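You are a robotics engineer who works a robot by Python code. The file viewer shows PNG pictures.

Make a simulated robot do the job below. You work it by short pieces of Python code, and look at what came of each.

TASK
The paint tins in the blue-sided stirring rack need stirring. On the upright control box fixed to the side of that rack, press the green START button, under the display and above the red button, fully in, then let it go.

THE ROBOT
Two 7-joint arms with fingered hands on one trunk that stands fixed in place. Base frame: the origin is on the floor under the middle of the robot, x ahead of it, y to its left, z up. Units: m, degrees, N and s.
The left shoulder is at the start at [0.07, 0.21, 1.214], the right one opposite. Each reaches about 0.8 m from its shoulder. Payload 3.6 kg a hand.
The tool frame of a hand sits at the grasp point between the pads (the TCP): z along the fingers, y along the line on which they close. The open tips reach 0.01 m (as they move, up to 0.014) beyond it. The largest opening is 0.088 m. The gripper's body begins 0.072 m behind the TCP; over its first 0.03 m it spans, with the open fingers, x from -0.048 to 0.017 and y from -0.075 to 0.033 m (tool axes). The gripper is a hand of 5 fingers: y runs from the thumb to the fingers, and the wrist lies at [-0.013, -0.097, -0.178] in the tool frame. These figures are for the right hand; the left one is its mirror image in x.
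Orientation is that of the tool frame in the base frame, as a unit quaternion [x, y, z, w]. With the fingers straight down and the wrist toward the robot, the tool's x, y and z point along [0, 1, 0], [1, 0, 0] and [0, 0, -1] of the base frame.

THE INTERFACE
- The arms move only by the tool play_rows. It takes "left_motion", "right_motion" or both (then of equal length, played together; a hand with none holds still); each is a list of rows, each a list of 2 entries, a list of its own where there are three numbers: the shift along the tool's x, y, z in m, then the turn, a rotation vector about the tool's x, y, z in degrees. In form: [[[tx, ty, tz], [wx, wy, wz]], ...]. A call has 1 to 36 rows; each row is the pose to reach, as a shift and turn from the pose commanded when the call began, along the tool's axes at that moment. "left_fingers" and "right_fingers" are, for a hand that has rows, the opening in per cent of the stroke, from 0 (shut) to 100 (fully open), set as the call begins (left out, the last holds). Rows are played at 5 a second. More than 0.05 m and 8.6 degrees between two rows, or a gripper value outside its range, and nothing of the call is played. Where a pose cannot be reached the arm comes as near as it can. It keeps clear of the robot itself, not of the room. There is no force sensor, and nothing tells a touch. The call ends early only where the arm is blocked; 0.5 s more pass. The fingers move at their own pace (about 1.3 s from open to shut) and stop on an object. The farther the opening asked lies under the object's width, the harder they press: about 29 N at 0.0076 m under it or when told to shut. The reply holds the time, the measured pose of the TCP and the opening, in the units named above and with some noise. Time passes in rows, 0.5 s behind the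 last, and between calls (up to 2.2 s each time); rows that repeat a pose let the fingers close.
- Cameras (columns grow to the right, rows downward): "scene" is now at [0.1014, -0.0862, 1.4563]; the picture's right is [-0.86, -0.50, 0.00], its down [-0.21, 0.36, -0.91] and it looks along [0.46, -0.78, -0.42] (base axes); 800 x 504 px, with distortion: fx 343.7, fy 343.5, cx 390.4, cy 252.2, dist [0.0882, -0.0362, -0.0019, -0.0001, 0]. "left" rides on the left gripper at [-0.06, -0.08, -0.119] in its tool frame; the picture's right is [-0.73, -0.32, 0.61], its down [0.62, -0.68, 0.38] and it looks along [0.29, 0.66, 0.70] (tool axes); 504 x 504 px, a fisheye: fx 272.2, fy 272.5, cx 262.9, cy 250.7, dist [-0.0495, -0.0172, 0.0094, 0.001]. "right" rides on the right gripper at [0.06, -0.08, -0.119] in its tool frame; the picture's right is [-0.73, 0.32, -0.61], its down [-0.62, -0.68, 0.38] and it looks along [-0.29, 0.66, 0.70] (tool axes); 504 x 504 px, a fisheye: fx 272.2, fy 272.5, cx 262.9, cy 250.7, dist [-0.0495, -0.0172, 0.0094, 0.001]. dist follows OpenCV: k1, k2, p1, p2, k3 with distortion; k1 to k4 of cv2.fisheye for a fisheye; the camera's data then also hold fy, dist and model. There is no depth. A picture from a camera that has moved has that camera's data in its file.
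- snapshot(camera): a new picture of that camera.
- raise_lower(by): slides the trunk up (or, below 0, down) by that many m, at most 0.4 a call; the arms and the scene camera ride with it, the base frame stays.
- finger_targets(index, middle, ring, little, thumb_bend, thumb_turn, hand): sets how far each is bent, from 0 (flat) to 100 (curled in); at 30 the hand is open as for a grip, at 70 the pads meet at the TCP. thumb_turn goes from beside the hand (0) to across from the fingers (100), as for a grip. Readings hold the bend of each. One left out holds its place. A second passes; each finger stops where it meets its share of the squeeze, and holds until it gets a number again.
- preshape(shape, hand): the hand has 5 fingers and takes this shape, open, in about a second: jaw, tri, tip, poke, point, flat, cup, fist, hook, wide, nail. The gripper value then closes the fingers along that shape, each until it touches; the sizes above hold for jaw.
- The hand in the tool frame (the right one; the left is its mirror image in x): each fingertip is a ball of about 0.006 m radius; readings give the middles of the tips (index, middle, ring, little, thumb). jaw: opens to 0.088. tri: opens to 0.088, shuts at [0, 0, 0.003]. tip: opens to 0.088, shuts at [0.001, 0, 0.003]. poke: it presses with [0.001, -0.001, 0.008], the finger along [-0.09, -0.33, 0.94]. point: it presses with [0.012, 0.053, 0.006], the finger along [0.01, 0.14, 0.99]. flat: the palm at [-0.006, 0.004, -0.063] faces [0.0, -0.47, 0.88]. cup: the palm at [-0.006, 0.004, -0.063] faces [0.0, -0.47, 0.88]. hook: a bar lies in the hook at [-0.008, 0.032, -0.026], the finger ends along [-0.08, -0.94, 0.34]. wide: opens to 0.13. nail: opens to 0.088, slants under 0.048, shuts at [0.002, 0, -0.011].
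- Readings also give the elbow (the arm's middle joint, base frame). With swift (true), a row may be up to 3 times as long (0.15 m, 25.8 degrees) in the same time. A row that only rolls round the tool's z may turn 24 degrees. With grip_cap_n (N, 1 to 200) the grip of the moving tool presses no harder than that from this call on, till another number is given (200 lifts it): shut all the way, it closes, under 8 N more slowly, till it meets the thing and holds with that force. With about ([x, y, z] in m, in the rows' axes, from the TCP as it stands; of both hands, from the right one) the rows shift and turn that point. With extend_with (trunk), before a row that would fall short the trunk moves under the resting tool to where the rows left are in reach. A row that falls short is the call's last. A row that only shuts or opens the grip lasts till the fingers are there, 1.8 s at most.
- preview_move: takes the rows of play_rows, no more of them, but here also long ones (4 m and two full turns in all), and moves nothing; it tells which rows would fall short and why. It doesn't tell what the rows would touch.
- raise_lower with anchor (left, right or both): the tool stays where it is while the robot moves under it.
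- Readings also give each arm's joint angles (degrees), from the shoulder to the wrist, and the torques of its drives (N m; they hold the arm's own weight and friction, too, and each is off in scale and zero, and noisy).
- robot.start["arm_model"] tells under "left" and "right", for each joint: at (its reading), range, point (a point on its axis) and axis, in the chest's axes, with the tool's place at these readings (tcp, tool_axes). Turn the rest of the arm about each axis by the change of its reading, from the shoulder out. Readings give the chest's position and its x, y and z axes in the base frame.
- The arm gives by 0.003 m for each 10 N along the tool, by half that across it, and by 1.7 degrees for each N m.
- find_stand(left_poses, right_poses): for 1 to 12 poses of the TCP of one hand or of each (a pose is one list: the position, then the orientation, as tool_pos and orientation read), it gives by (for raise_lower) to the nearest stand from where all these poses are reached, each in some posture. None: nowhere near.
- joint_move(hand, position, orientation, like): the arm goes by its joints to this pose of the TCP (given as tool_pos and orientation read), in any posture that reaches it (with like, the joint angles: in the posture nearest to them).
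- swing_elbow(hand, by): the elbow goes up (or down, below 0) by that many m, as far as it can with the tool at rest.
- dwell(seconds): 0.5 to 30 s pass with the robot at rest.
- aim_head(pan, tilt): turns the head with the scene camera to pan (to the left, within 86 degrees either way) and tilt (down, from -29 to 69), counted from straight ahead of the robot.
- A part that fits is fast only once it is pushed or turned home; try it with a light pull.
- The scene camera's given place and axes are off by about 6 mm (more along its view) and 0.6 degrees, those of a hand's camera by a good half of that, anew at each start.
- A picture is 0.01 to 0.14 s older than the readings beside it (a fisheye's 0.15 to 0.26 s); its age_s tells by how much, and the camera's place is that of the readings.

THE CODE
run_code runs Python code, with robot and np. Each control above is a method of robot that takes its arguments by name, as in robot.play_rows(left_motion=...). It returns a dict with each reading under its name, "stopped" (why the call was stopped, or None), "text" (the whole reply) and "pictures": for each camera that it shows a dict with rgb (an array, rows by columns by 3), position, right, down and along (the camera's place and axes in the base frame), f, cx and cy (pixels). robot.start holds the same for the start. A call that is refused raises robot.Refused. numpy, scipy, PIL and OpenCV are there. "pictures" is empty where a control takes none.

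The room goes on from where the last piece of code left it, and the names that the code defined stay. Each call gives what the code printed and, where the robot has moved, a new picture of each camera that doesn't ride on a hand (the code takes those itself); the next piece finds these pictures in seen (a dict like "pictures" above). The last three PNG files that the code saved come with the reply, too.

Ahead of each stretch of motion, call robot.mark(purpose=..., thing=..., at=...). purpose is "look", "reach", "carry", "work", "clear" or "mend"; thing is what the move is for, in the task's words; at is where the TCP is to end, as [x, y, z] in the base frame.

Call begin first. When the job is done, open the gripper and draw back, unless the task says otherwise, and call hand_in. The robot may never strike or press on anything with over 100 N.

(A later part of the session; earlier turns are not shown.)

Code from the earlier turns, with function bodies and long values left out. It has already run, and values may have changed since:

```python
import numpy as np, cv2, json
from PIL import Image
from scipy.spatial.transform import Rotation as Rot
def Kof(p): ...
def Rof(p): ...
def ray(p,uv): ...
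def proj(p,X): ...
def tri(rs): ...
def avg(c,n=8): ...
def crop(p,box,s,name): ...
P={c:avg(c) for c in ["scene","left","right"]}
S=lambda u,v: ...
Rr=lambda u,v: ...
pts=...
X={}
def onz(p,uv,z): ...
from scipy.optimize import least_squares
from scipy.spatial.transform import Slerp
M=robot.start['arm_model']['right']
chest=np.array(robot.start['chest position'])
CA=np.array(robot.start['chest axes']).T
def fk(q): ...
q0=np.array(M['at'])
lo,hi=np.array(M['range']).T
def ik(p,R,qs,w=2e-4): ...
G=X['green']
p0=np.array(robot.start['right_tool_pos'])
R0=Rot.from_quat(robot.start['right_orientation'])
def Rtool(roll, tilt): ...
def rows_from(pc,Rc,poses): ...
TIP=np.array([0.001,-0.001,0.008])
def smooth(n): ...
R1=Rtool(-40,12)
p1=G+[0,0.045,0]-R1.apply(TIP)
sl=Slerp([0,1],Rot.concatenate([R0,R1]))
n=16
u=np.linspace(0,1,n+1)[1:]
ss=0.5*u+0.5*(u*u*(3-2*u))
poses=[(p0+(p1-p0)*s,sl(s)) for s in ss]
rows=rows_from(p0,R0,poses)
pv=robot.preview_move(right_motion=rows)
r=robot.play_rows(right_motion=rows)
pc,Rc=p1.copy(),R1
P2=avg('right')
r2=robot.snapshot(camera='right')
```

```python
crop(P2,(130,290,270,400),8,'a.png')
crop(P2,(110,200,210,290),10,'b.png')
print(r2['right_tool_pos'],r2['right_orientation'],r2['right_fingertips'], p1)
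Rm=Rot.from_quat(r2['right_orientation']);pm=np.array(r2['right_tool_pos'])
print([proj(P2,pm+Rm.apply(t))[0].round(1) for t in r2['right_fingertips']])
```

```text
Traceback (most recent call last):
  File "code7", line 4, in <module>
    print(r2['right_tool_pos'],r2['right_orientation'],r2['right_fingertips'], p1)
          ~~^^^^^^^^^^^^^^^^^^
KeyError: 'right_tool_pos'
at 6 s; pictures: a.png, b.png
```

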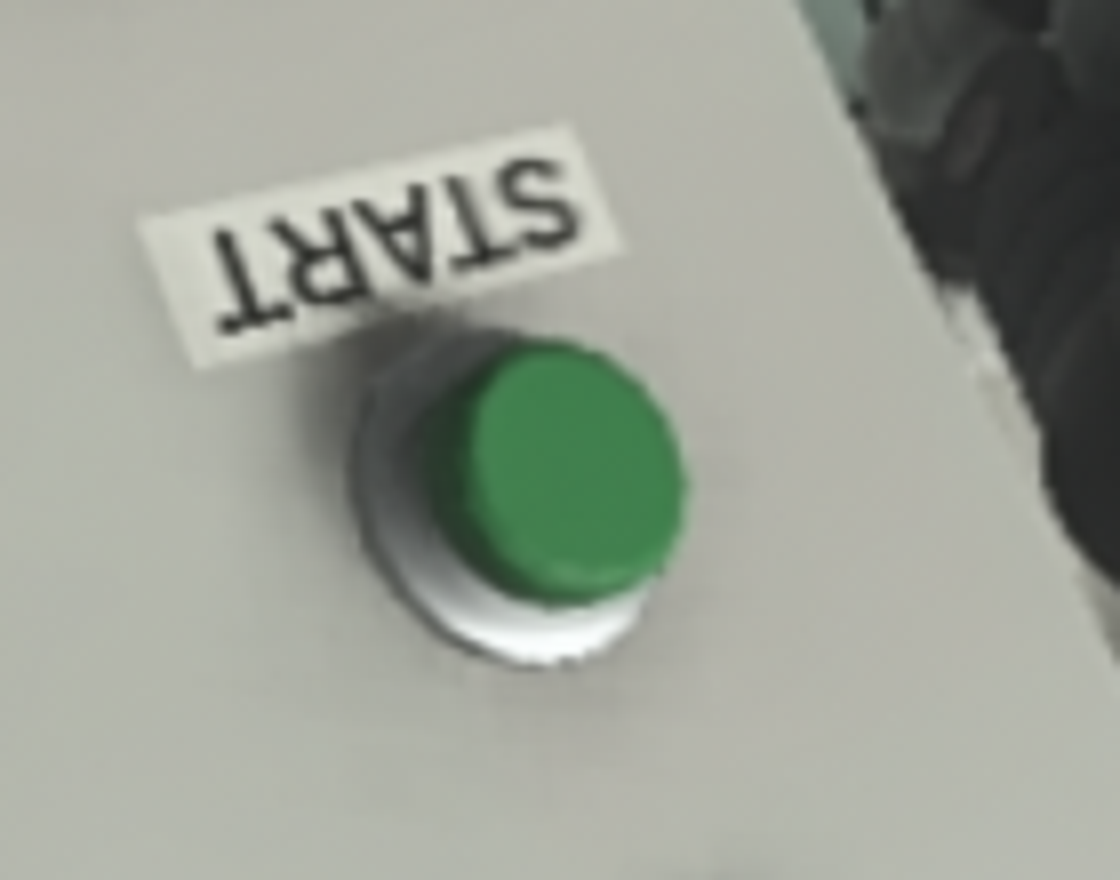

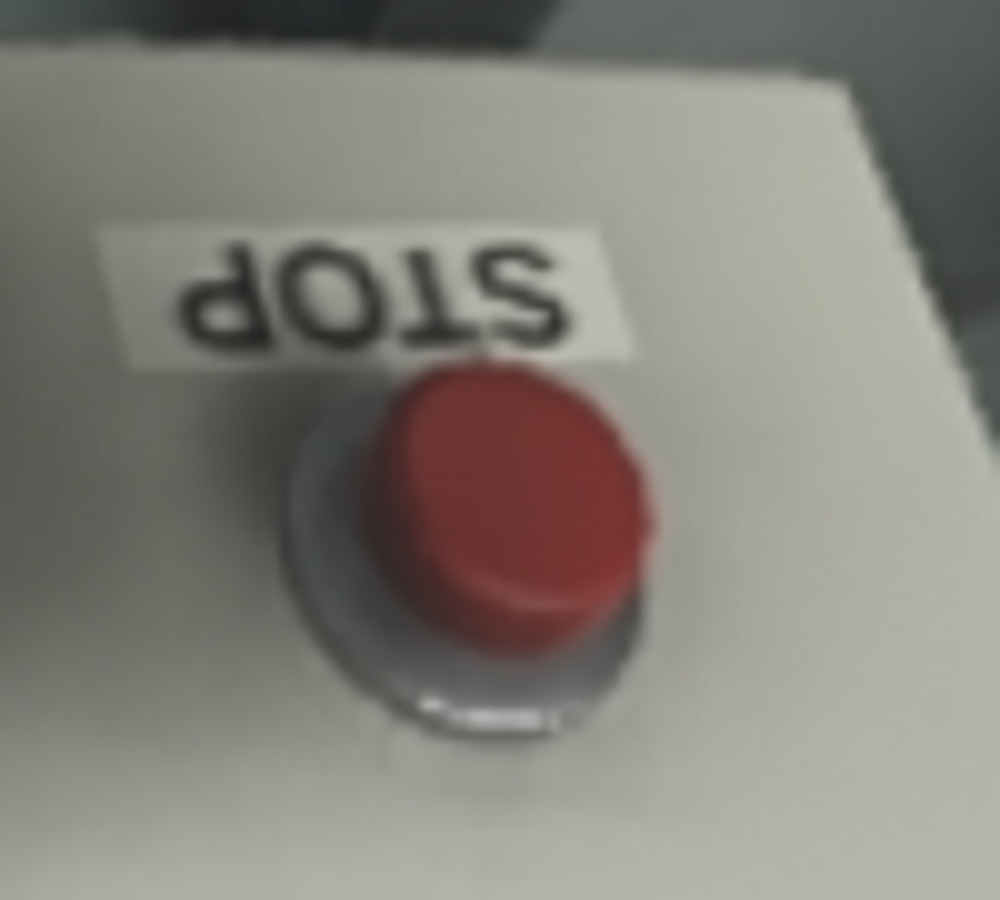

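```python
A_=lambda u,v:(130+u/8-.5,290+v/8-.5)
B_=lambda u,v:(110+u/10-.5,200+v/10-.5)
new={'green':A_(578,464),'red':B_(528,483),'bl':B_(848,85),'stopBR':B_(96,229),'startBR':A_(136,218)}
for k in new:
    a,b=pts[k]
    rs=[ray(P['scene'],a),ray(P['right'],b),ray(P2,new[k])]
    print(k,'all',tri(rs)[0].round(4),np.round(tri(rs)[1],4),'hand only',tri(rs[1:])[0].round(4),np.round(tri(rs[1:])[1],4),'scene+new',tri([rs[0],rs[2]])[0].round(4))
Rm=Rot.from_quat(r['right_orientation']);pm=np.array(r['right_tool_pos'])
print(pm,p1,np.degrees((R1.inv()*Rm).as_rotvec()))
print([proj(P2,pm+Rm.apply(t))[0].round(1) for t in r['right_fingertips']])
# bundle with mount errors
obs={k:[pts[k][0],pts[k][1],new[k]] for k in new}
obs['print']=[(210,331),(492/2-.5,411/2-.5),(699/2-.5,361/2-.5)]
obs['roll']=[(106,449),(326/2-.5,350/2-.5),(843/2-.5,114/2-.5)]
obs['lamp']=[S(408,38),None,(454/2-.5,826/2-.5)]
cams=[P['scene'],P['right'],P2]
def adj(p,d):
    R=Rof(p);q=dict(p);R2=R@Rot.from_rotvec(d[3:]).as_matrix()
    q['position']=p['position']+R@d[:3];q['right'],q['down'],q['along']=R2.T;return q
keys=list(obs)
x0=np.r_[np.zeros(18),np.concatenate([tri([ray(c,o) for c,o in zip(cams,obs[k]) if o is not None])[0] for k in keys])]
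def res(x):
    cs=[adj(cams[0],x[:6]),adj(cams[1],x[6:12]+x[12:18]),adj(cams[2],x[6:12]-x[12:18])]
    out=[x[:3]/[.004,.004,.007],x[3:6]/np.radians(.4),x[6:9]/.0025,x[9:12]/np.radians(.25),x[12:15]/.0005,x[15:18]/np.radians(.08)]
    for i,k in enumerate(keys):
        for c,o in zip(cs,obs[k]):
            if o is not None: out.append((proj(c,x[18+3*i:21+3*i])[0]-o)/(0.8 if k in('print','roll','bl') else 0.4))
    return np.concatenate(out)
s=least_squares(res,x0,x_scale=0.001);C=np.linalg.inv(s.jac.T@s.jac)
print(s.cost,s.x[:18].round(4))
for i,k in enumerate(keys):print(k,s.x[18+3*i:21+3*i].round(4),np.sqrt(np.diag(C))[18+3*i:21+3*i].round(4))
crop(P2,(210,240,330,350),8,'a.png')
```

```text
green all [ 0.4492 -0.5008  1.1374] [0.0035 0.0034 0.0032] hand only [ 0.4497 -0.5025  1.1388] [0.0026 0.0026] scene+new [ 0.4425 -0.4936  1.139 ]
red all [ 0.4486 -0.5002  1.0601] [0.0047 0.0035 0.0035] hand only [ 0.4483 -0.5006  1.0632] [0.0025 0.0025] scene+new [ 0.4287 -0.4758  1.0775]
bl all [ 0.5113 -0.5137  1.0067] [0.0059 0.004  0.0052] hand only [ 0.5086 -0.5125  1.0132] [0.0033 0.0033] scene+new [ 0.4726 -0.4767  1.0414]
stopBR all [ 0.4247 -0.5131  1.0274] [0.0055 0.004  0.0038] hand only [ 0.4236 -0.512   1.0331] [0.0025 0.0025] scene+new [ 0.4073 -0.4875  1.0484]
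startBR all [ 0.4249 -0.5135  1.1053] [0.0041 0.0041 0.0029] hand only [ 0.4255 -0.5149  1.107 ] [0.0028 0.0028] scene+new [ 0.4163 -0.5018  1.1098]
[ 0.4599 -0.4522  1.1284] [ 0.45898995 -0.45505145  1.12857776] [-0.08818432 -0.00705013  0.03304322]
[array([254.2, 300.3]), array([316. , 291.8]), array([346.4, 308.2]), array([366.5, 318.4]), array([294.4, 279.1])]
4.63783595848623 [ 0.0012 -0.0024  0.0045  0.0092  0.0001  0.0037  0.0027  0.0008 -0.0003
 -0.0034  0.0019  0.0003 -0.0001  0.0002 -0.     -0.0008 -0.0002  0.    ]
green [ 0.4515 -0.5055  1.1403] [0.0026 0.0015 0.0016]
red [ 0.4516 -0.5054  1.0617] [0.0029 0.002  0.0023]
bl [ 0.512  -0.5167  1.0114] [0.0044 0.0033 0.0038]
stopBR [ 0.4272 -0.5186  1.0288] [0.0027 0.0023 0.0027]
startBR [ 0.4274 -0.5193  1.1071] [0.0025 0.0017 0.0018]
print [ 0.7244 -0.417   1.0114] [0.0059 0.0019 0.0034]
roll [ 0.6729 -0.1994  0.9531] [0.0048 0.0024 0.0037]
lamp [ 0.452  -0.5155  1.1908] [0.0027 0.0018 0.0015]
at 6 s; pictures: a.png
```

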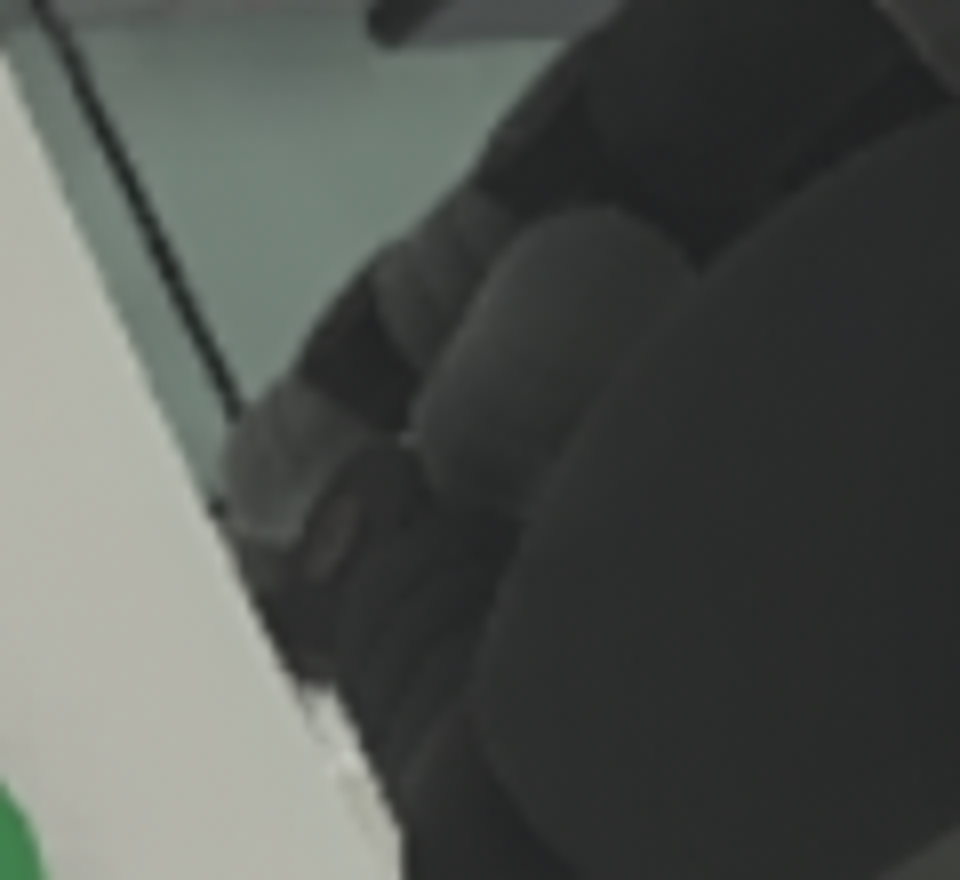

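```python
from PIL import ImageDraw
def cropm(p,box,sc,marks):
    im=Image.fromarray(np.clip((p['rgb']/255.)**0.7*255,0,255).astype(np.uint8)).crop(box).resize(((box[2]-box[0])*sc,(box[3]-box[1])*sc),Image.BICUBIC)
    d=ImageDraw.Draw(im)
    for (u,v),rad in marks:
        x=(u+.5-box[0])*sc;y=(v+.5-box[1])*sc;d.ellipse([x-rad*sc,y-rad*sc,x+rad*sc,y+rad*sc],outline=(255,0,0))
    return im
x=s.x
cs=[adj(cams[0],x[:6]),adj(cams[1],x[6:12]+x[12:18]),adj(cams[2],x[6:12]-x[12:18])]
T0=[p0+R0.apply(t) for t in robot.start['right_fingertips']]
T2=[pm+Rm.apply(t) for t in r['right_fingertips']]
mk=lambda c,T:[(proj(c,t)[0],0.006*c['f']/np.linalg.norm(t-c['position'])) for t in T]
cropm(cs[0],(320,170,440,235),9,mk(cs[0],T0)).save('a.png')
cropm(cs[1],(190,200,330,400),6,mk(cs[1],T0)).save('b.png')
cropm(cs[2],(220,260,300,330),10,mk(cs[2],T2)).save('c.png')
```

```text
at 6 s; pictures: a.png, b.png, c.png
```

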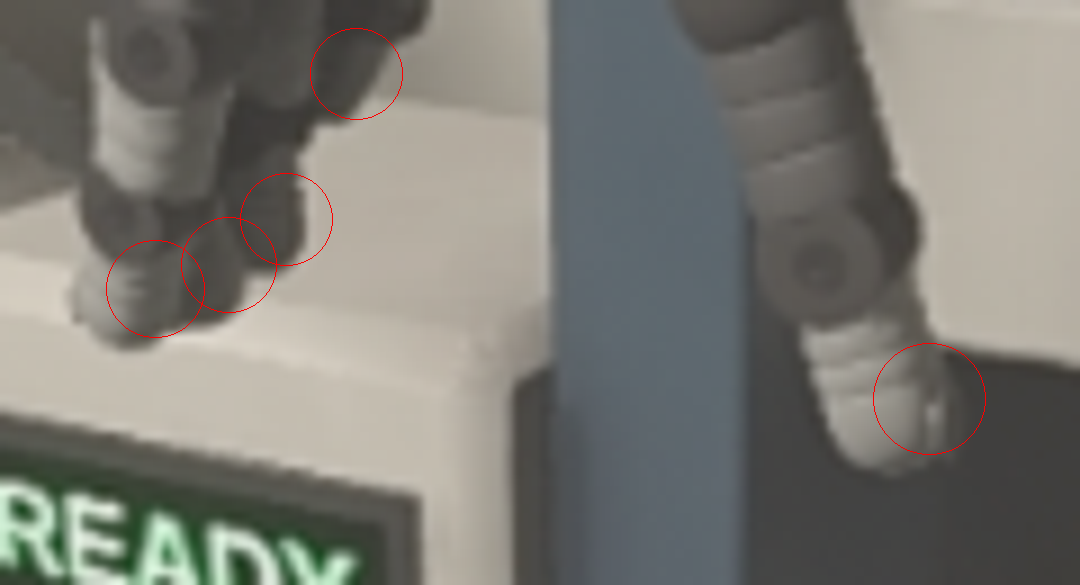

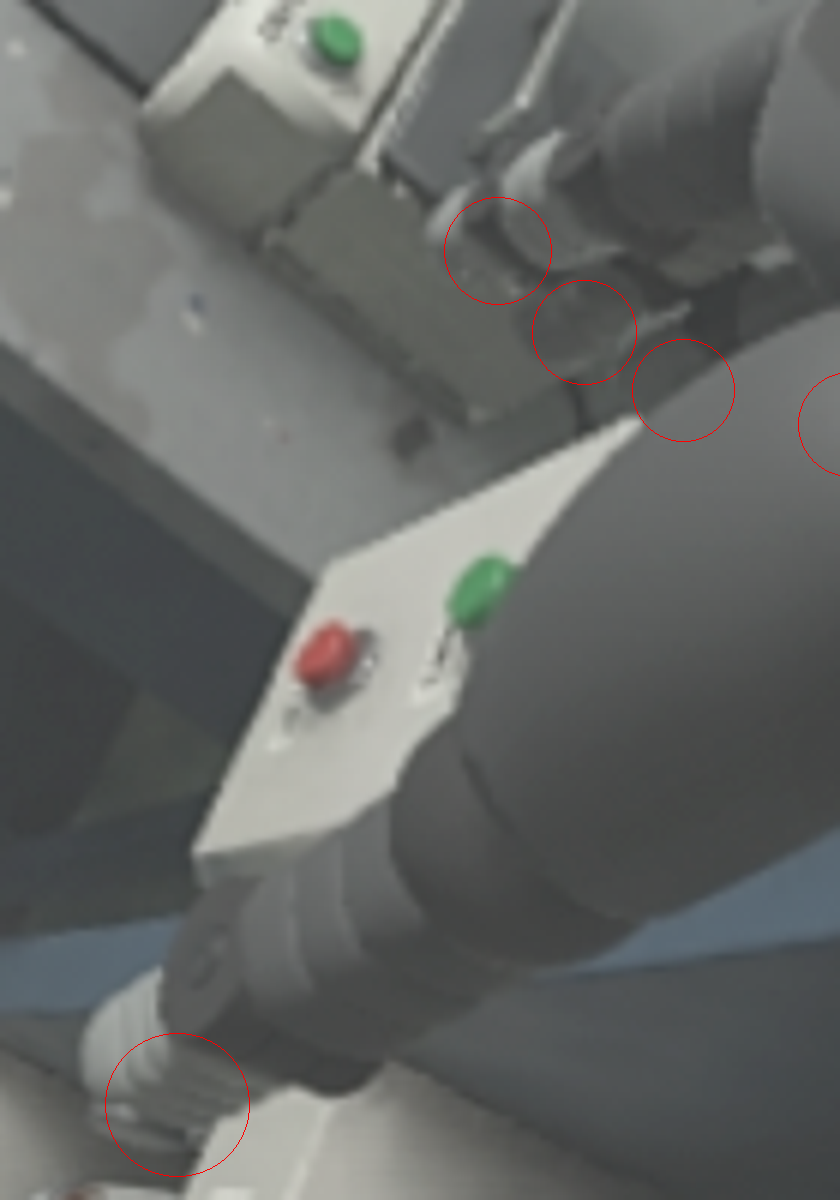

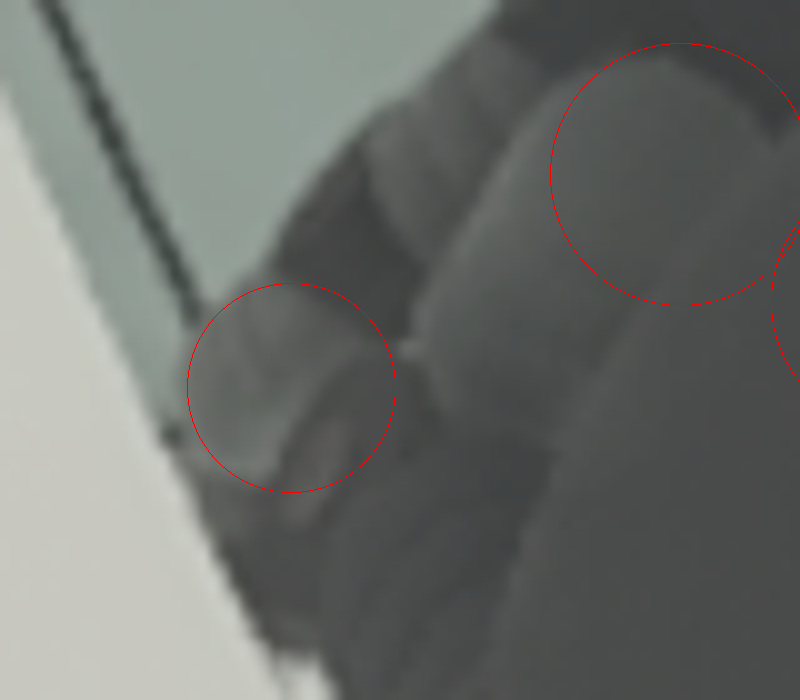

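```python
tipobs=[(0,T0[0],(333.7,202.5),1.2),(0,T0[4],(418.2,215.6),1.2),(1,T0[0],(269.8,239.8),2),(1,T0[4],(215.3,379.5),2.5),(2,T2[0],(247.5,297.3),1.5)]
def res2(x):
    cs=[adj(cams[0],x[:6]),adj(cams[1],x[6:12]+x[12:18]),adj(cams[2],x[6:12]-x[12:18])]
    return np.concatenate([res(x)]+[(proj(cs[i],T)[0]-o)/sg for i,T,o,sg in tipobs])
s2=least_squares(res2,s.x,x_scale=0.001);C=np.linalg.inv(s2.jac.T@s2.jac)
print(s2.cost,s2.x[:18].round(4))
for i,k in enumerate(keys):print(k,s2.x[18+3*i:21+3*i].round(4),np.sqrt(np.diag(C))[18+3*i:21+3*i].round(4))
G2=s2.x[18:21]
print('tip centre now',T2[0],'gap',T2[0][1]-0.006-G2[1])
print(P2['position'], pm+Rm.apply([0.06,-0.08,-0.119]), pc+Rc.apply([0.06,-0.08,-0.119]))
print(P['right']['position'], p0+R0.apply([0.06,-0.08,-0.119]))
pv=robot.preview_move(right_motion=[[[0,0,0],[0,0,0]]]);print(pv['text'])
```

```text
9.021873966146705 [ 0.0059 -0.0032  0.0016  0.0094 -0.0051  0.0055  0.0037  0.0018 -0.0021
 -0.002   0.0005  0.0015  0.0003  0.0002 -0.0001 -0.0005 -0.     -0.0001]
green [ 0.4509 -0.5059  1.1413] [0.0013 0.0013 0.0008]
red [ 0.4513 -0.5061  1.062 ] [0.0016 0.0018 0.0014]
bl [ 0.5123 -0.5175  1.011 ] [0.0035 0.0032 0.0032]
stopBR [ 0.4267 -0.5193  1.0287] [0.0016 0.0021 0.0018]
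startBR [ 0.4267 -0.5198  1.1079] [0.0013 0.0015 0.001 ]
print [ 0.7268 -0.417   1.0111] [0.0049 0.0018 0.0028]
roll [ 0.6742 -0.1976  0.953 ] [0.0036 0.0017 0.0029]
lamp [ 0.4513 -0.5157  1.192 ] [0.0016 0.0016 0.0008]
tip centre now [ 0.46025306 -0.45500783  1.12692982] gap 0.04488973187160572
[ 0.3431 -0.3539  1.1483] [ 0.34230579 -0.35259201  1.14866943] [ 0.34152524 -0.35528483  1.14881791]
[ 0.2083 -0.3173  1.4732] [ 0.2055     -0.31953687  1.47476925]
every row is in reach
right fingertips at the last pose, as now bent (base frame): [[0.459, -0.456, 1.126], [0.455, -0.415, 1.141], [0.46, -0.408, 1.154], [0.465, -0.403, 1.163], [0.448, -0.419, 1.131]]
at 6 s; pictures: scene
```

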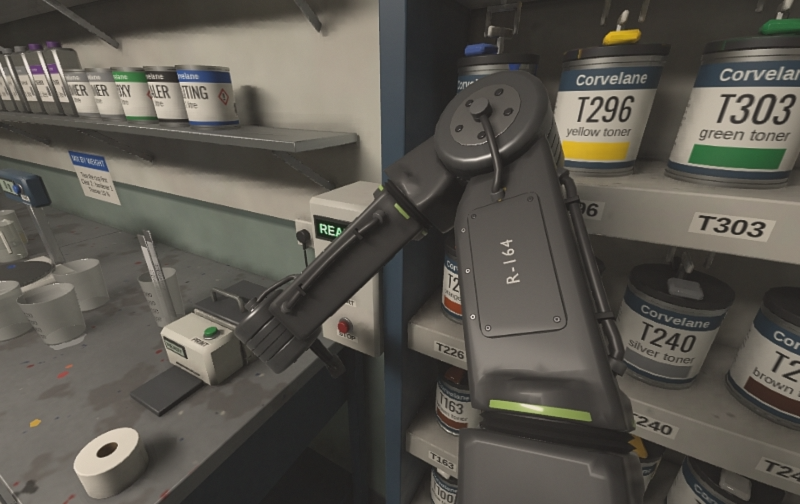

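```python
tipnow=np.array([0.4597,-0.4553,1.1267])
d=G2+[0,0.011,0]-tipnow;print(d)
fr=[(0.35,0.15),(0.75,0.42),(0.95,0.68),(1,0.88),(1,1)]
poses=[(pc+d*np.array([a,b,a]),Rc) for a,b in fr]
rows=rows_from(pc,Rc,poses)
pv=robot.preview_move(right_motion=rows);print(pv['text']);assert 'every row is in reach' in pv['text']
robot.mark(purpose="reach",thing="green START button",at=(pc+d).round(4).tolist())
r3=robot.play_rows(right_motion=rows);pc=pc+d
def show(r):
    print(r['stopped'],'t',r['clock'],'tcp',r['right_tool_pos'],'cmd',pc.round(4),'lag',(np.array(r['right_tool_pos'])-pc).round(4))
    R=Rot.from_quat(r['right_orientation']);print('rot err',np.degrees((Rc.inv()*R).as_rotvec()).round(2),'tip',r['right_fingertips'][0],(np.array(r['right_tool_pos'])+R.apply(r['right_fingertips'][0])).round(4),r['right_bend'])
    print(r['right_joint angles'],r['right_joint torques'],r['right_elbow'])
show(r3)
P3=avg('right')
Image.fromarray(P3['rgb']).resize((1008,1008),Image.BICUBIC).save('r.png')
c3=adj(P3,s2.x[6:12])
cropm(c3,(190,250,310,350),9,[(proj(c3,G2)[0],1)]).save('c.png')
```

```text
[-0.00878315 -0.03959756  0.01461134]
every row is in reach
right fingertips at the last pose, as now bent (base frame): [[0.45, -0.495, 1.14], [0.446, -0.455, 1.155], [0.451, -0.448, 1.169], [0.456, -0.443, 1.178], [0.439, -0.459, 1.146]]
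None t 7.7 tcp [0.4499, -0.493, 1.1429] cmd [ 0.4502 -0.4946  1.1432] lag [-0.0003  0.0016 -0.0003]
rot err [-0.24 -0.12  0.06] tip [0.0009, 0.0006, 0.003] [ 0.4503 -0.4958  1.1414] [71.0, 92.0, 95.0, 96.0, 100.0, 100.0]
[-11.8, 133.4, -5.9, 128.6, 44.7, -64.5, 4.1] [6.39, 7.05, 4.2, -2.93, -0.45, -0.4, -0.03] [0.1397, -0.4342, 1.4133]
at 8 s; pictures: scene, r.png, c.png
```

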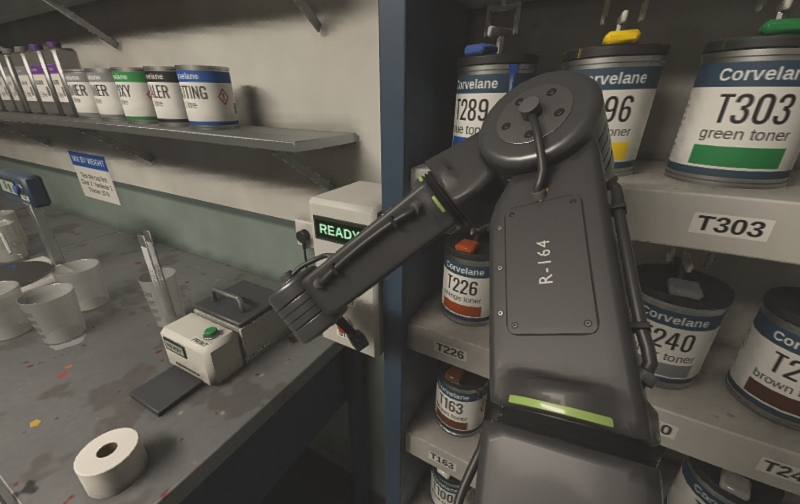

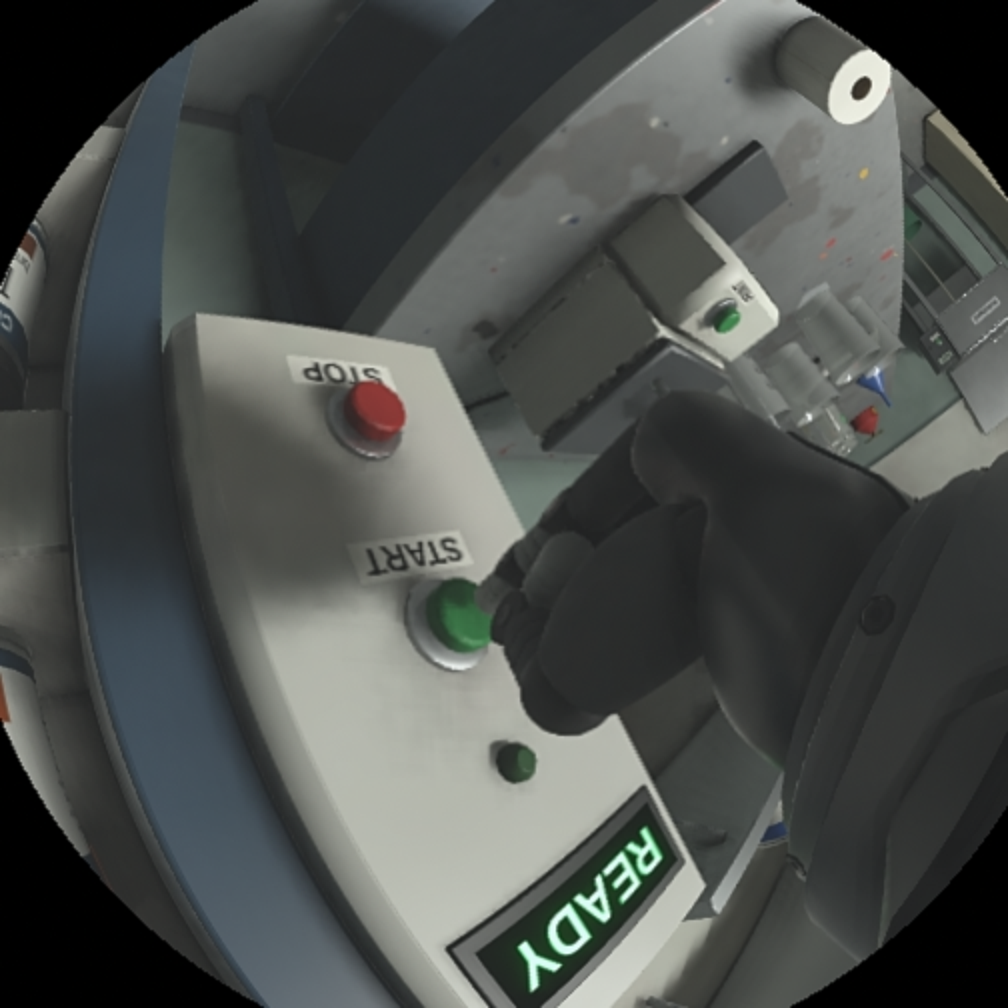

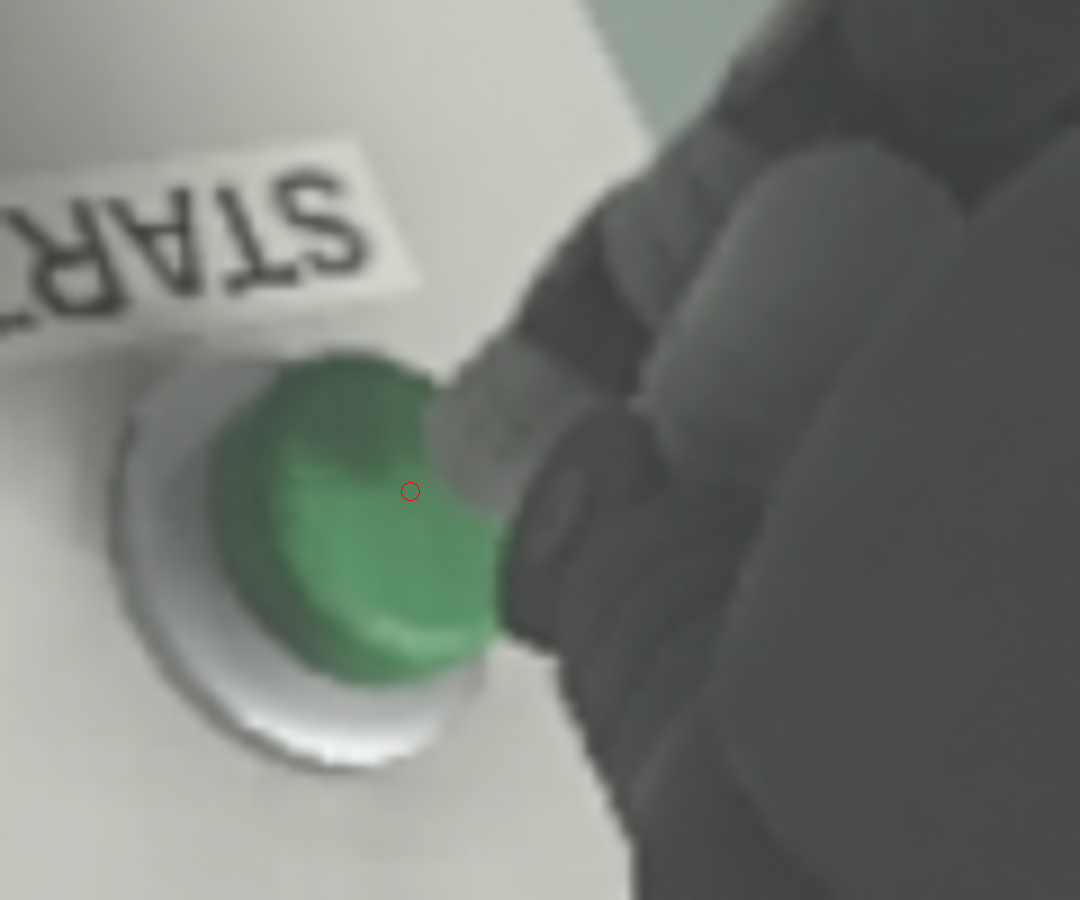

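```python
d=np.array([0.0005,-0.014,0])
rows=rows_from(pc,Rc,[(pc+d*f,Rc) for f in (0.3,0.55,0.8,1.0)])
robot.mark(purpose="work",thing="green START button",at=(pc+d).round(4).tolist())
r4=robot.play_rows(right_motion=rows);pc=pc+d
show(r4)
P4=avg('right')
Image.fromarray(P4['rgb']).resize((1008,1008),Image.BICUBIC).save('r.png')
c4=adj(P4,s2.x[6:12])
cropm(c4,(190,250,310,350),9,[(proj(c4,G2)[0],1)]).save('c.png')
```

```text
None t 8.9 tcp [0.4498, -0.499, 1.1435] cmd [ 0.4507 -0.5086  1.1432] lag [-0.0009  0.0096  0.0003]
rot err [-0.45 -0.2   0.05] tip [0.0009, 0.0006, 0.003] [ 0.4502 -0.5018  1.142 ] [71.0, 92.0, 95.0, 96.0, 100.0, 100.0]
[-10.3, 132.4, -8.0, 127.6, 44.0, -62.7, 2.7] [7.32, 8.6, 2.57, -6.92, -1.07, -2.04, -0.27] [0.1342, -0.4362, 1.4089]
at 13 s; pictures: scene, r.png, c.png
```

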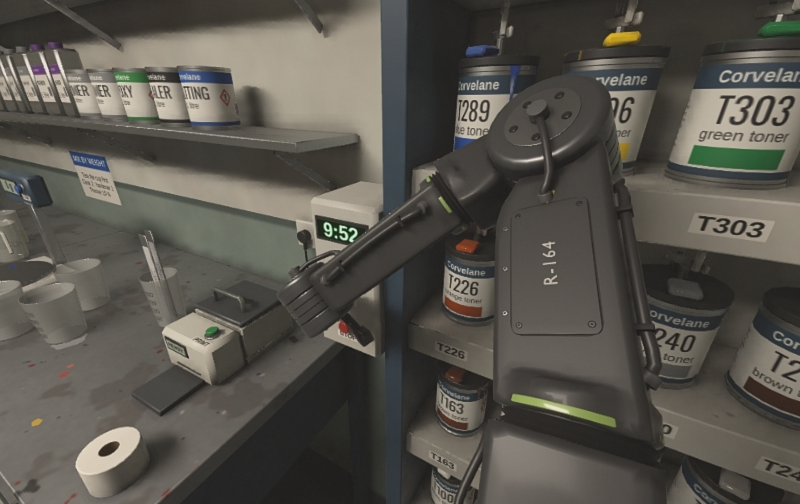

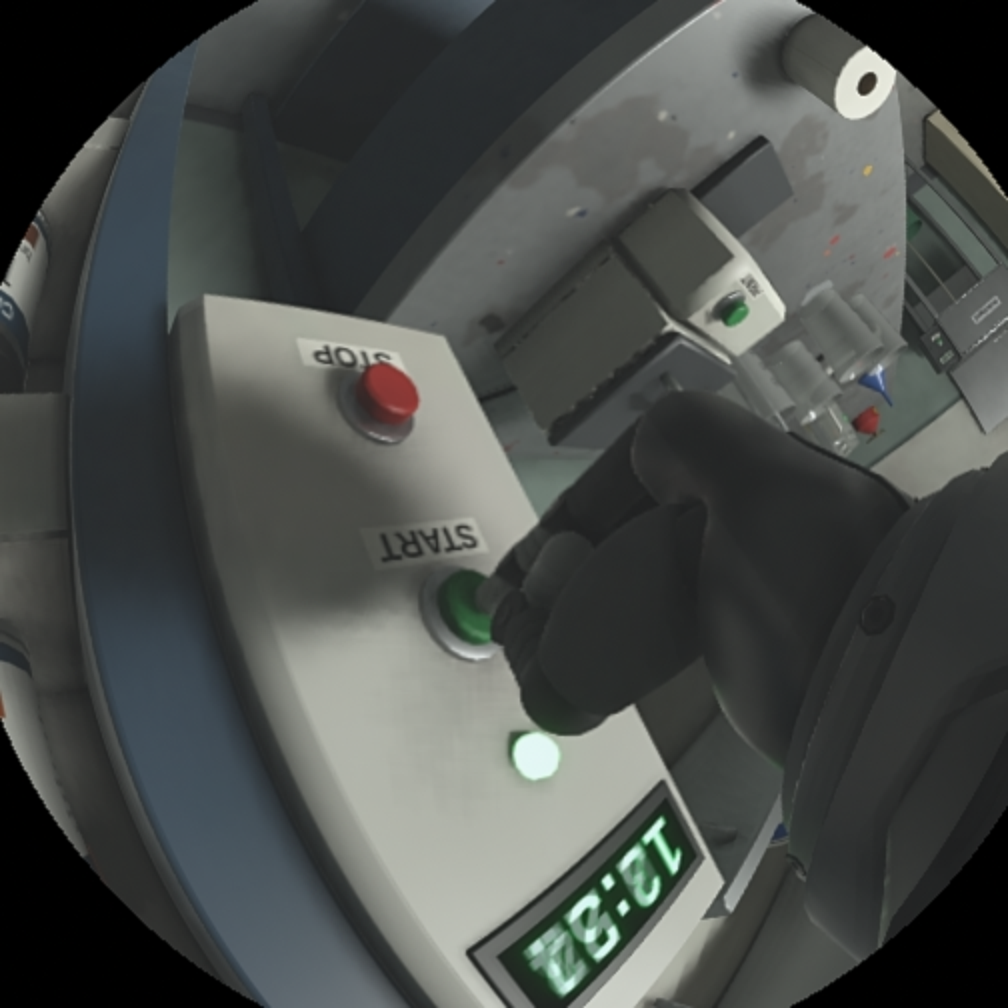

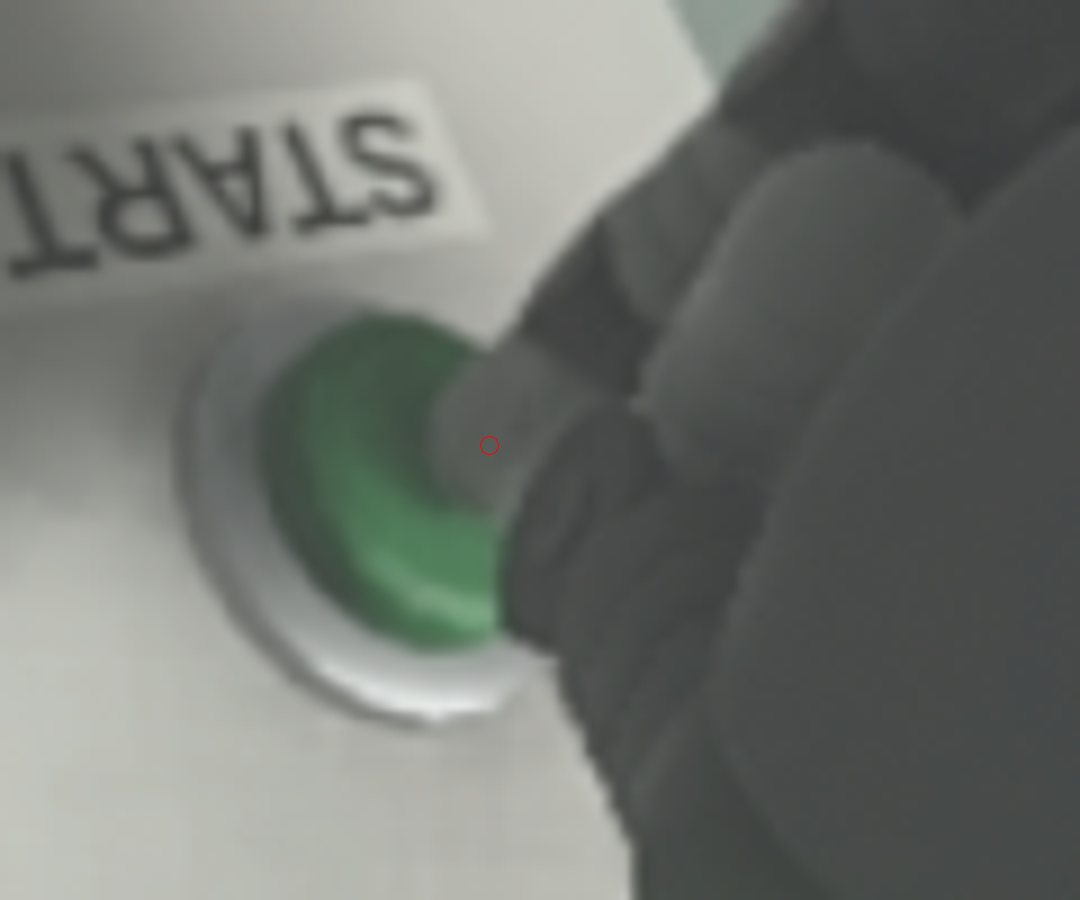

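```python
q=np.array(r4['right_joint angles']);dt=np.array(r4['right_joint torques'])-np.array(r3['right_joint torques'])
J=np.array([(fk(q+np.eye(7)[i]*0.01)[0]-fk(q)[0])/np.radians(0.01) for i in range(7)])
print(J.round(3),dt)
print('force',np.linalg.lstsq(J,dt,rcond=None)[0], 'along y only', (J[3:,1]@dt[3:])/(J[3:,1]@J[3:,1]))
print(r4['chest position'],r4['chest axes'],r3['chest position'],r3['chest axes'])
```

```text
[[ 0.071  0.     0.378]
 [ 0.052 -0.003  0.286]
 [ 0.246  0.259  0.244]
 [-0.135  0.289 -0.225]
 [-0.131  0.006 -0.14 ]
 [ 0.111  0.133 -0.105]
 [-0.013  0.01  -0.028]] [ 0.93  1.55 -1.63 -3.99 -0.62 -1.64 -0.24]
force [  1.15721606 -10.62605449   3.31117977] along y only -13.604495080525979
[0.002, 0.0015, 1.2138] [[1.0, 0.0005, -0.0023], [-0.0005, 1.0, -0.0011], [0.0023, 0.0011, 1.0]] [0.0023, -0.0016, 1.2143] [[1.0, 0.0, -0.0023], [0.0, 1.0, 0.0014], [0.0023, -0.0014, 1.0]]
at 13 s; pictures: none, as the robot has not moved
```

```python
d=np.array([0,-0.004,0])
robot.mark(purpose="work",thing="green START button",at=(pc+d).round(4).tolist())
r5=robot.play_rows(right_motion=rows_from(pc,Rc,[(pc+d*f,Rc) for f in (0.5,1.0)]));pc=pc+d
show(r5)
P5=robot.snapshot(camera='right')['pictures']['right']
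dt=np.array(r5['right_joint torques'])-np.array(r3['right_joint torques'])
print('force',(J[3:,1]@dt[3:])/(J[3:,1]@J[3:,1]))
ims=[cropm(p,(195,270,275,345),8,[]) for p in (P3,P4,P5)]
W=Image.new('RGB',(640*3,600))
for i,im in enumerate(ims):W.paste(im,(640*i,0))
W.save('c.png')
Image.fromarray(P5['rgb']).resize((1008,1008),Image.BICUBIC).save('r.png')
```

```text
None t 14.7 tcp [0.4506, -0.5007, 1.1438] cmd [ 0.4507 -0.5126  1.1432] lag [-0.0001  0.0119  0.0006]
rot err [-0.57 -0.05 -0.01] tip [0.0024, -0.0018, 0.0015] [ 0.448  -0.5026  1.1429] [71.0, 92.0, 95.0, 96.0, 100.0, 100.0]
[-9.9, 132.2, -8.5, 127.4, 43.7, -62.3, 2.5] [8.42, 8.52, -0.04, -8.81, -1.07, -3.26, -0.37] [0.1347, -0.4382, 1.4101]
force -20.61237879541517
at 15 s; pictures: scene, c.png, r.png
```

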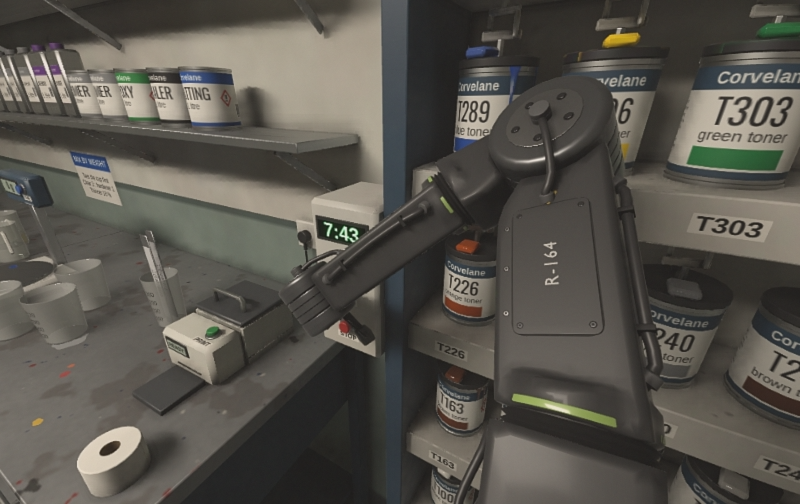

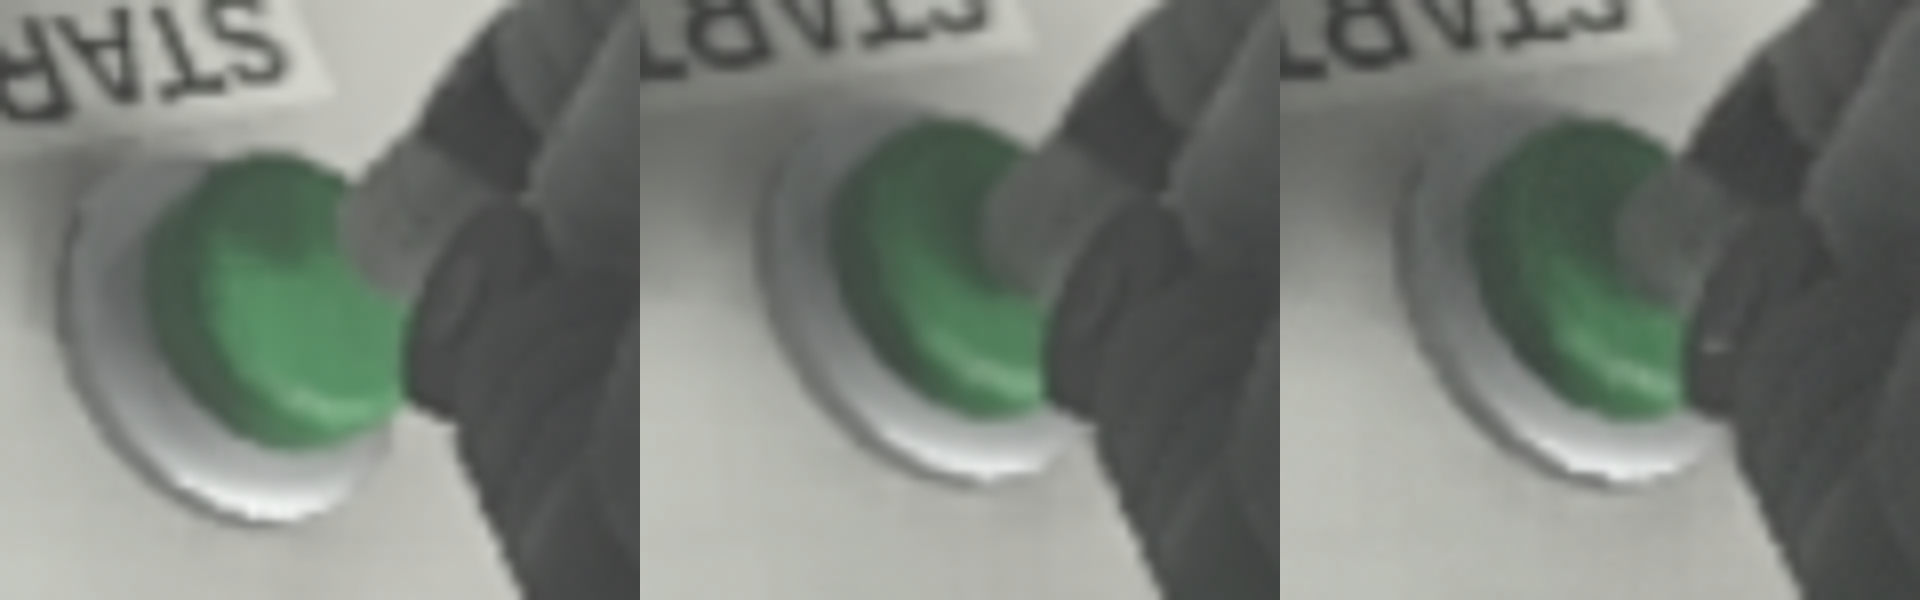

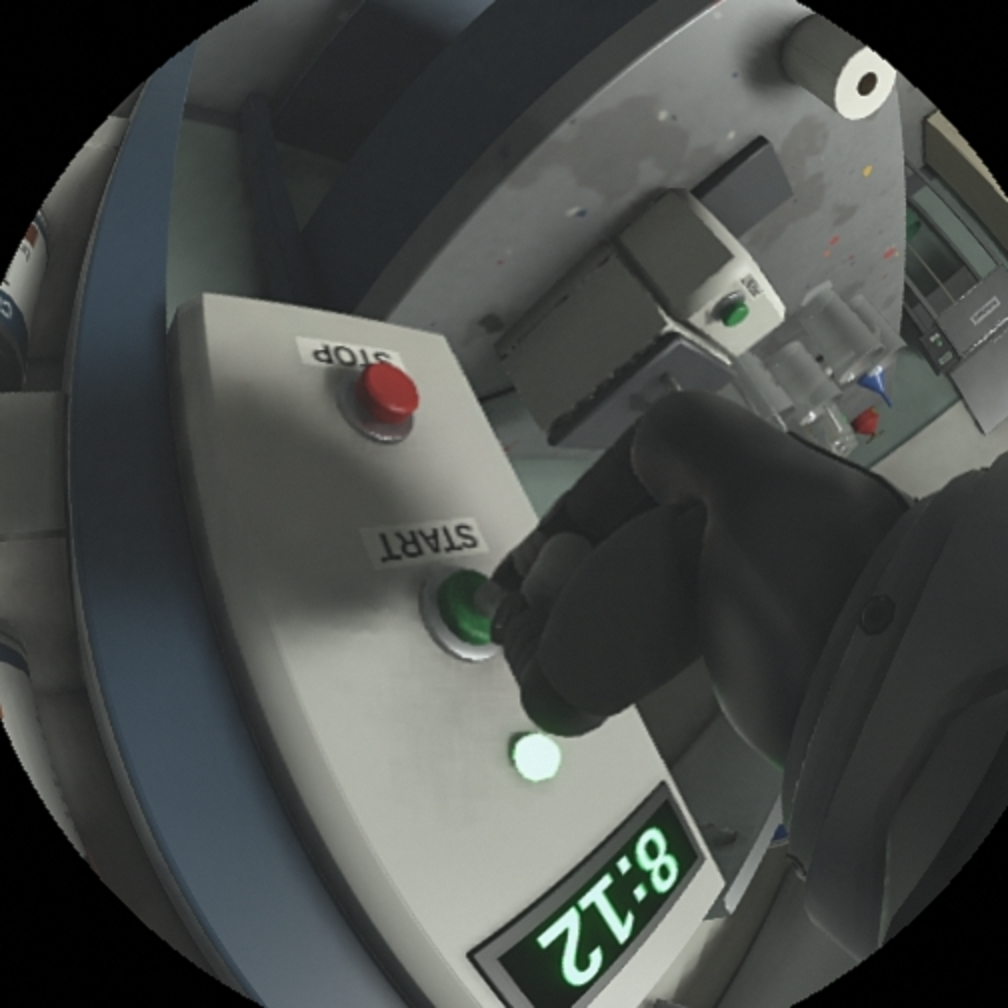

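```python
d1=np.array([0,0.058,0]);d2=np.array([0,0.06,0.03])
pa=pc+d1;pb=pa+d2
Rb=Slerp([0,1],Rot.concatenate([Rc,R0]))(0.15)
slb=Slerp([0,1],Rot.concatenate([Rc,Rb]))
posA=[(pc+d1*f,Rc) for f in (0.15,0.4,0.7,1.0)]
posB=[(pa+d2*f,slb(f)) for f in (0.22,0.44,0.64,0.8,0.93,1.0)]
pv=robot.preview_move(right_motion=rows_from(pc,Rc,posA+posB));print(pv['text'])
if 'every row is in reach' not in pv['text']:
    posB=None
robot.mark(purpose="clear",thing="green START button",at=(pb if posB else pa).round(4).tolist())
r6=robot.play_rows(right_motion=rows_from(pc,Rc,posA));pc=pa;show(r6)
if posB:
    r7=robot.play_rows(right_motion=rows_from(pc,Rc,posB),right_fingers=100);pc,Rc=pb,Rb;show(r7);print(r7['right_gripper_width'],r7['right_fingertips'])
P6=robot.snapshot(camera='right')['pictures']['right']
Image.fromarray(P6['rgb']).resize((1008,1008),Image.BICUBIC).save('r.png')
```

```text
every row is in reach
right fingertips at the last pose, as now bent (base frame): [[0.45, -0.394, 1.17], [0.449, -0.358, 1.193], [0.455, -0.354, 1.208], [0.459, -0.352, 1.218], [0.443, -0.359, 1.182]]
None t 19.3 tcp [0.4493, -0.4524, 1.1426] cmd [ 0.4507 -0.4546  1.1432] lag [-0.0014  0.0022 -0.0006]
rot err [-0.05 -0.13  0.13] tip [0.0018, 0.0012, 0.0031] [ 0.4495 -0.4552  1.1401] [71.0, 92.0, 95.0, 96.0, 100.0, 100.0]
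[-16.2, 137.0, 1.2, 131.8, 48.3, -69.2, 8.6] [7.53, 6.58, 3.81, -2.37, -0.4, -0.36, 0.02] [0.1618, -0.4217, 1.4253]
None t 21.1 tcp [0.4496, -0.3932, 1.1741] cmd [ 0.4507 -0.3946  1.1732] lag [-0.0011  0.0014  0.0009]
rot err [ 0.2  -0.19  0.07] tip [0.0018, 0.0012, 0.0031] [ 0.4497 -0.3954  1.171 ] [71.0, 92.0, 95.0, 96.0, 100.0, 100.0]
[-14.8, 140.1, 14.2, 129.7, 68.3, -71.0, 11.3] [7.55, 4.68, 3.92, -3.22, -0.57, -0.11, 0.01] [0.157, -0.4021, 1.4388]
0.0 [[0.0018, 0.0012, 0.0031], [-0.0063, -0.003, -0.0392], [-0.0209, -0.0056, -0.047], [-0.0311, -0.007, -0.0524], [0.0052, -0.0025, -0.0356]]
at 22 s; pictures: scene, r.png
```

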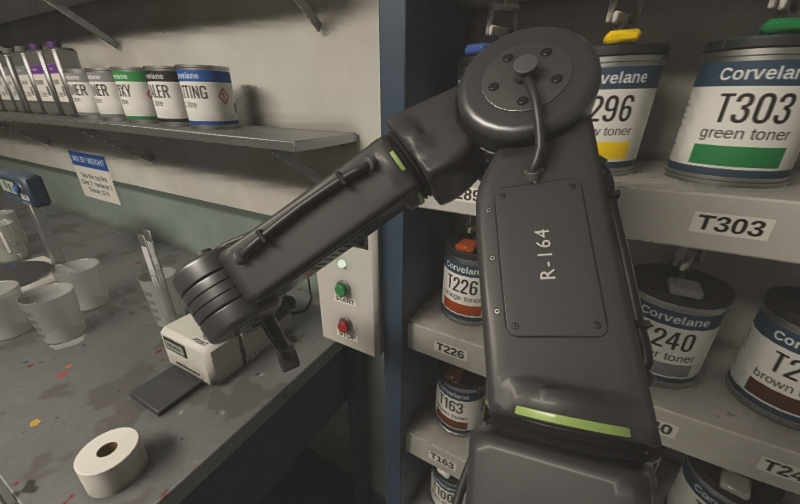

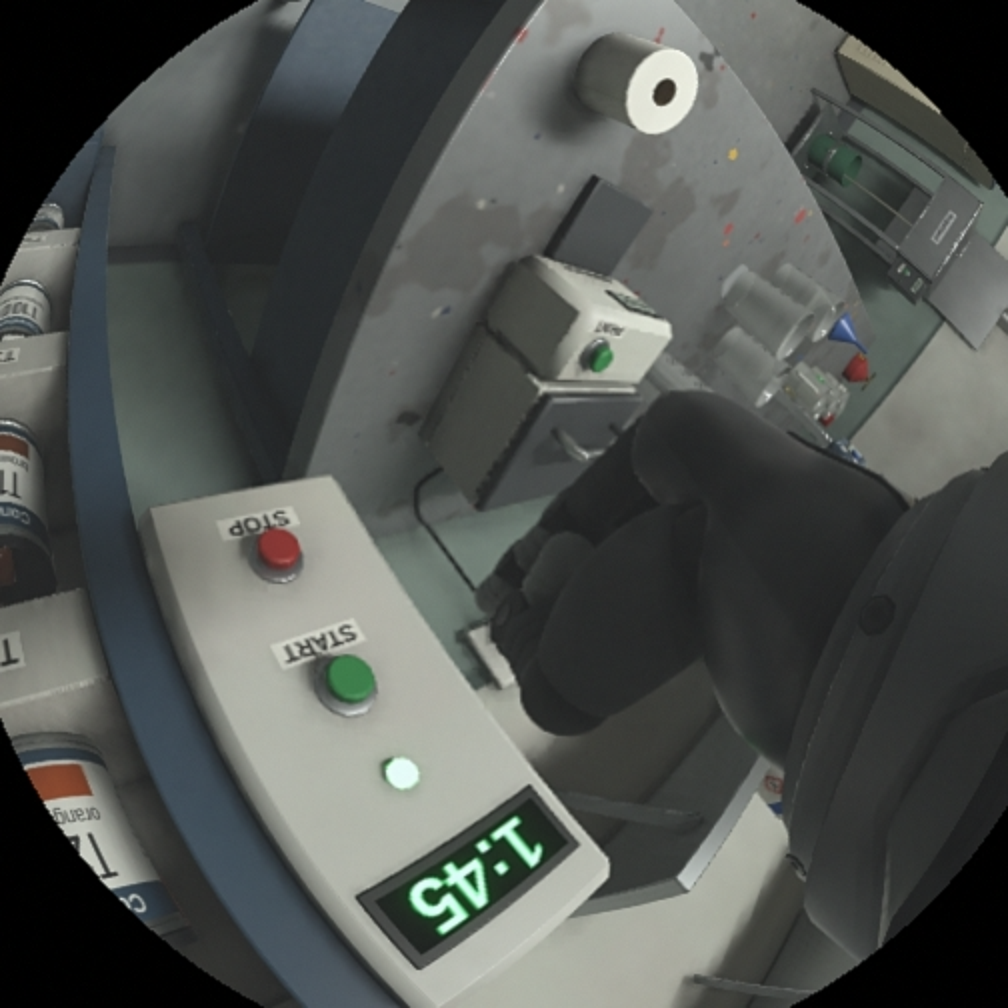

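```python
robot.mark(purpose="clear",thing="green START button",at=pc.round(4).tolist())
r8=robot.preshape(shape="jaw",hand="right");show(r8);print(r8['right_gripper_width'],r8['right_shape'])
P7=robot.snapshot(camera='right')['pictures']['right']
Image.fromarray(P7['rgb']).resize((1008,1008),Image.BICUBIC).save('r.png')
```

```text
None t 23.3 tcp [0.4495, -0.3933, 1.1739] cmd [ 0.4507 -0.3946  1.1732] lag [-0.0012  0.0013  0.0007]
rot err [ 0.24 -0.11  0.02] tip [0.0048, 0.0494, 0.0021] [ 0.4867 -0.382   1.143 ] [31.0, 36.0, 37.0, 42.0, 33.0, 97.0]
[-14.7, 140.0, 14.2, 129.7, 68.2, -71.0, 11.4] [7.14, 5.28, 3.86, -3.29, -0.54, -0.15, -0.04] [0.157, -0.4021, 1.4388]
0.0794 jaw
at 24 s; pictures: scene, r.png
```

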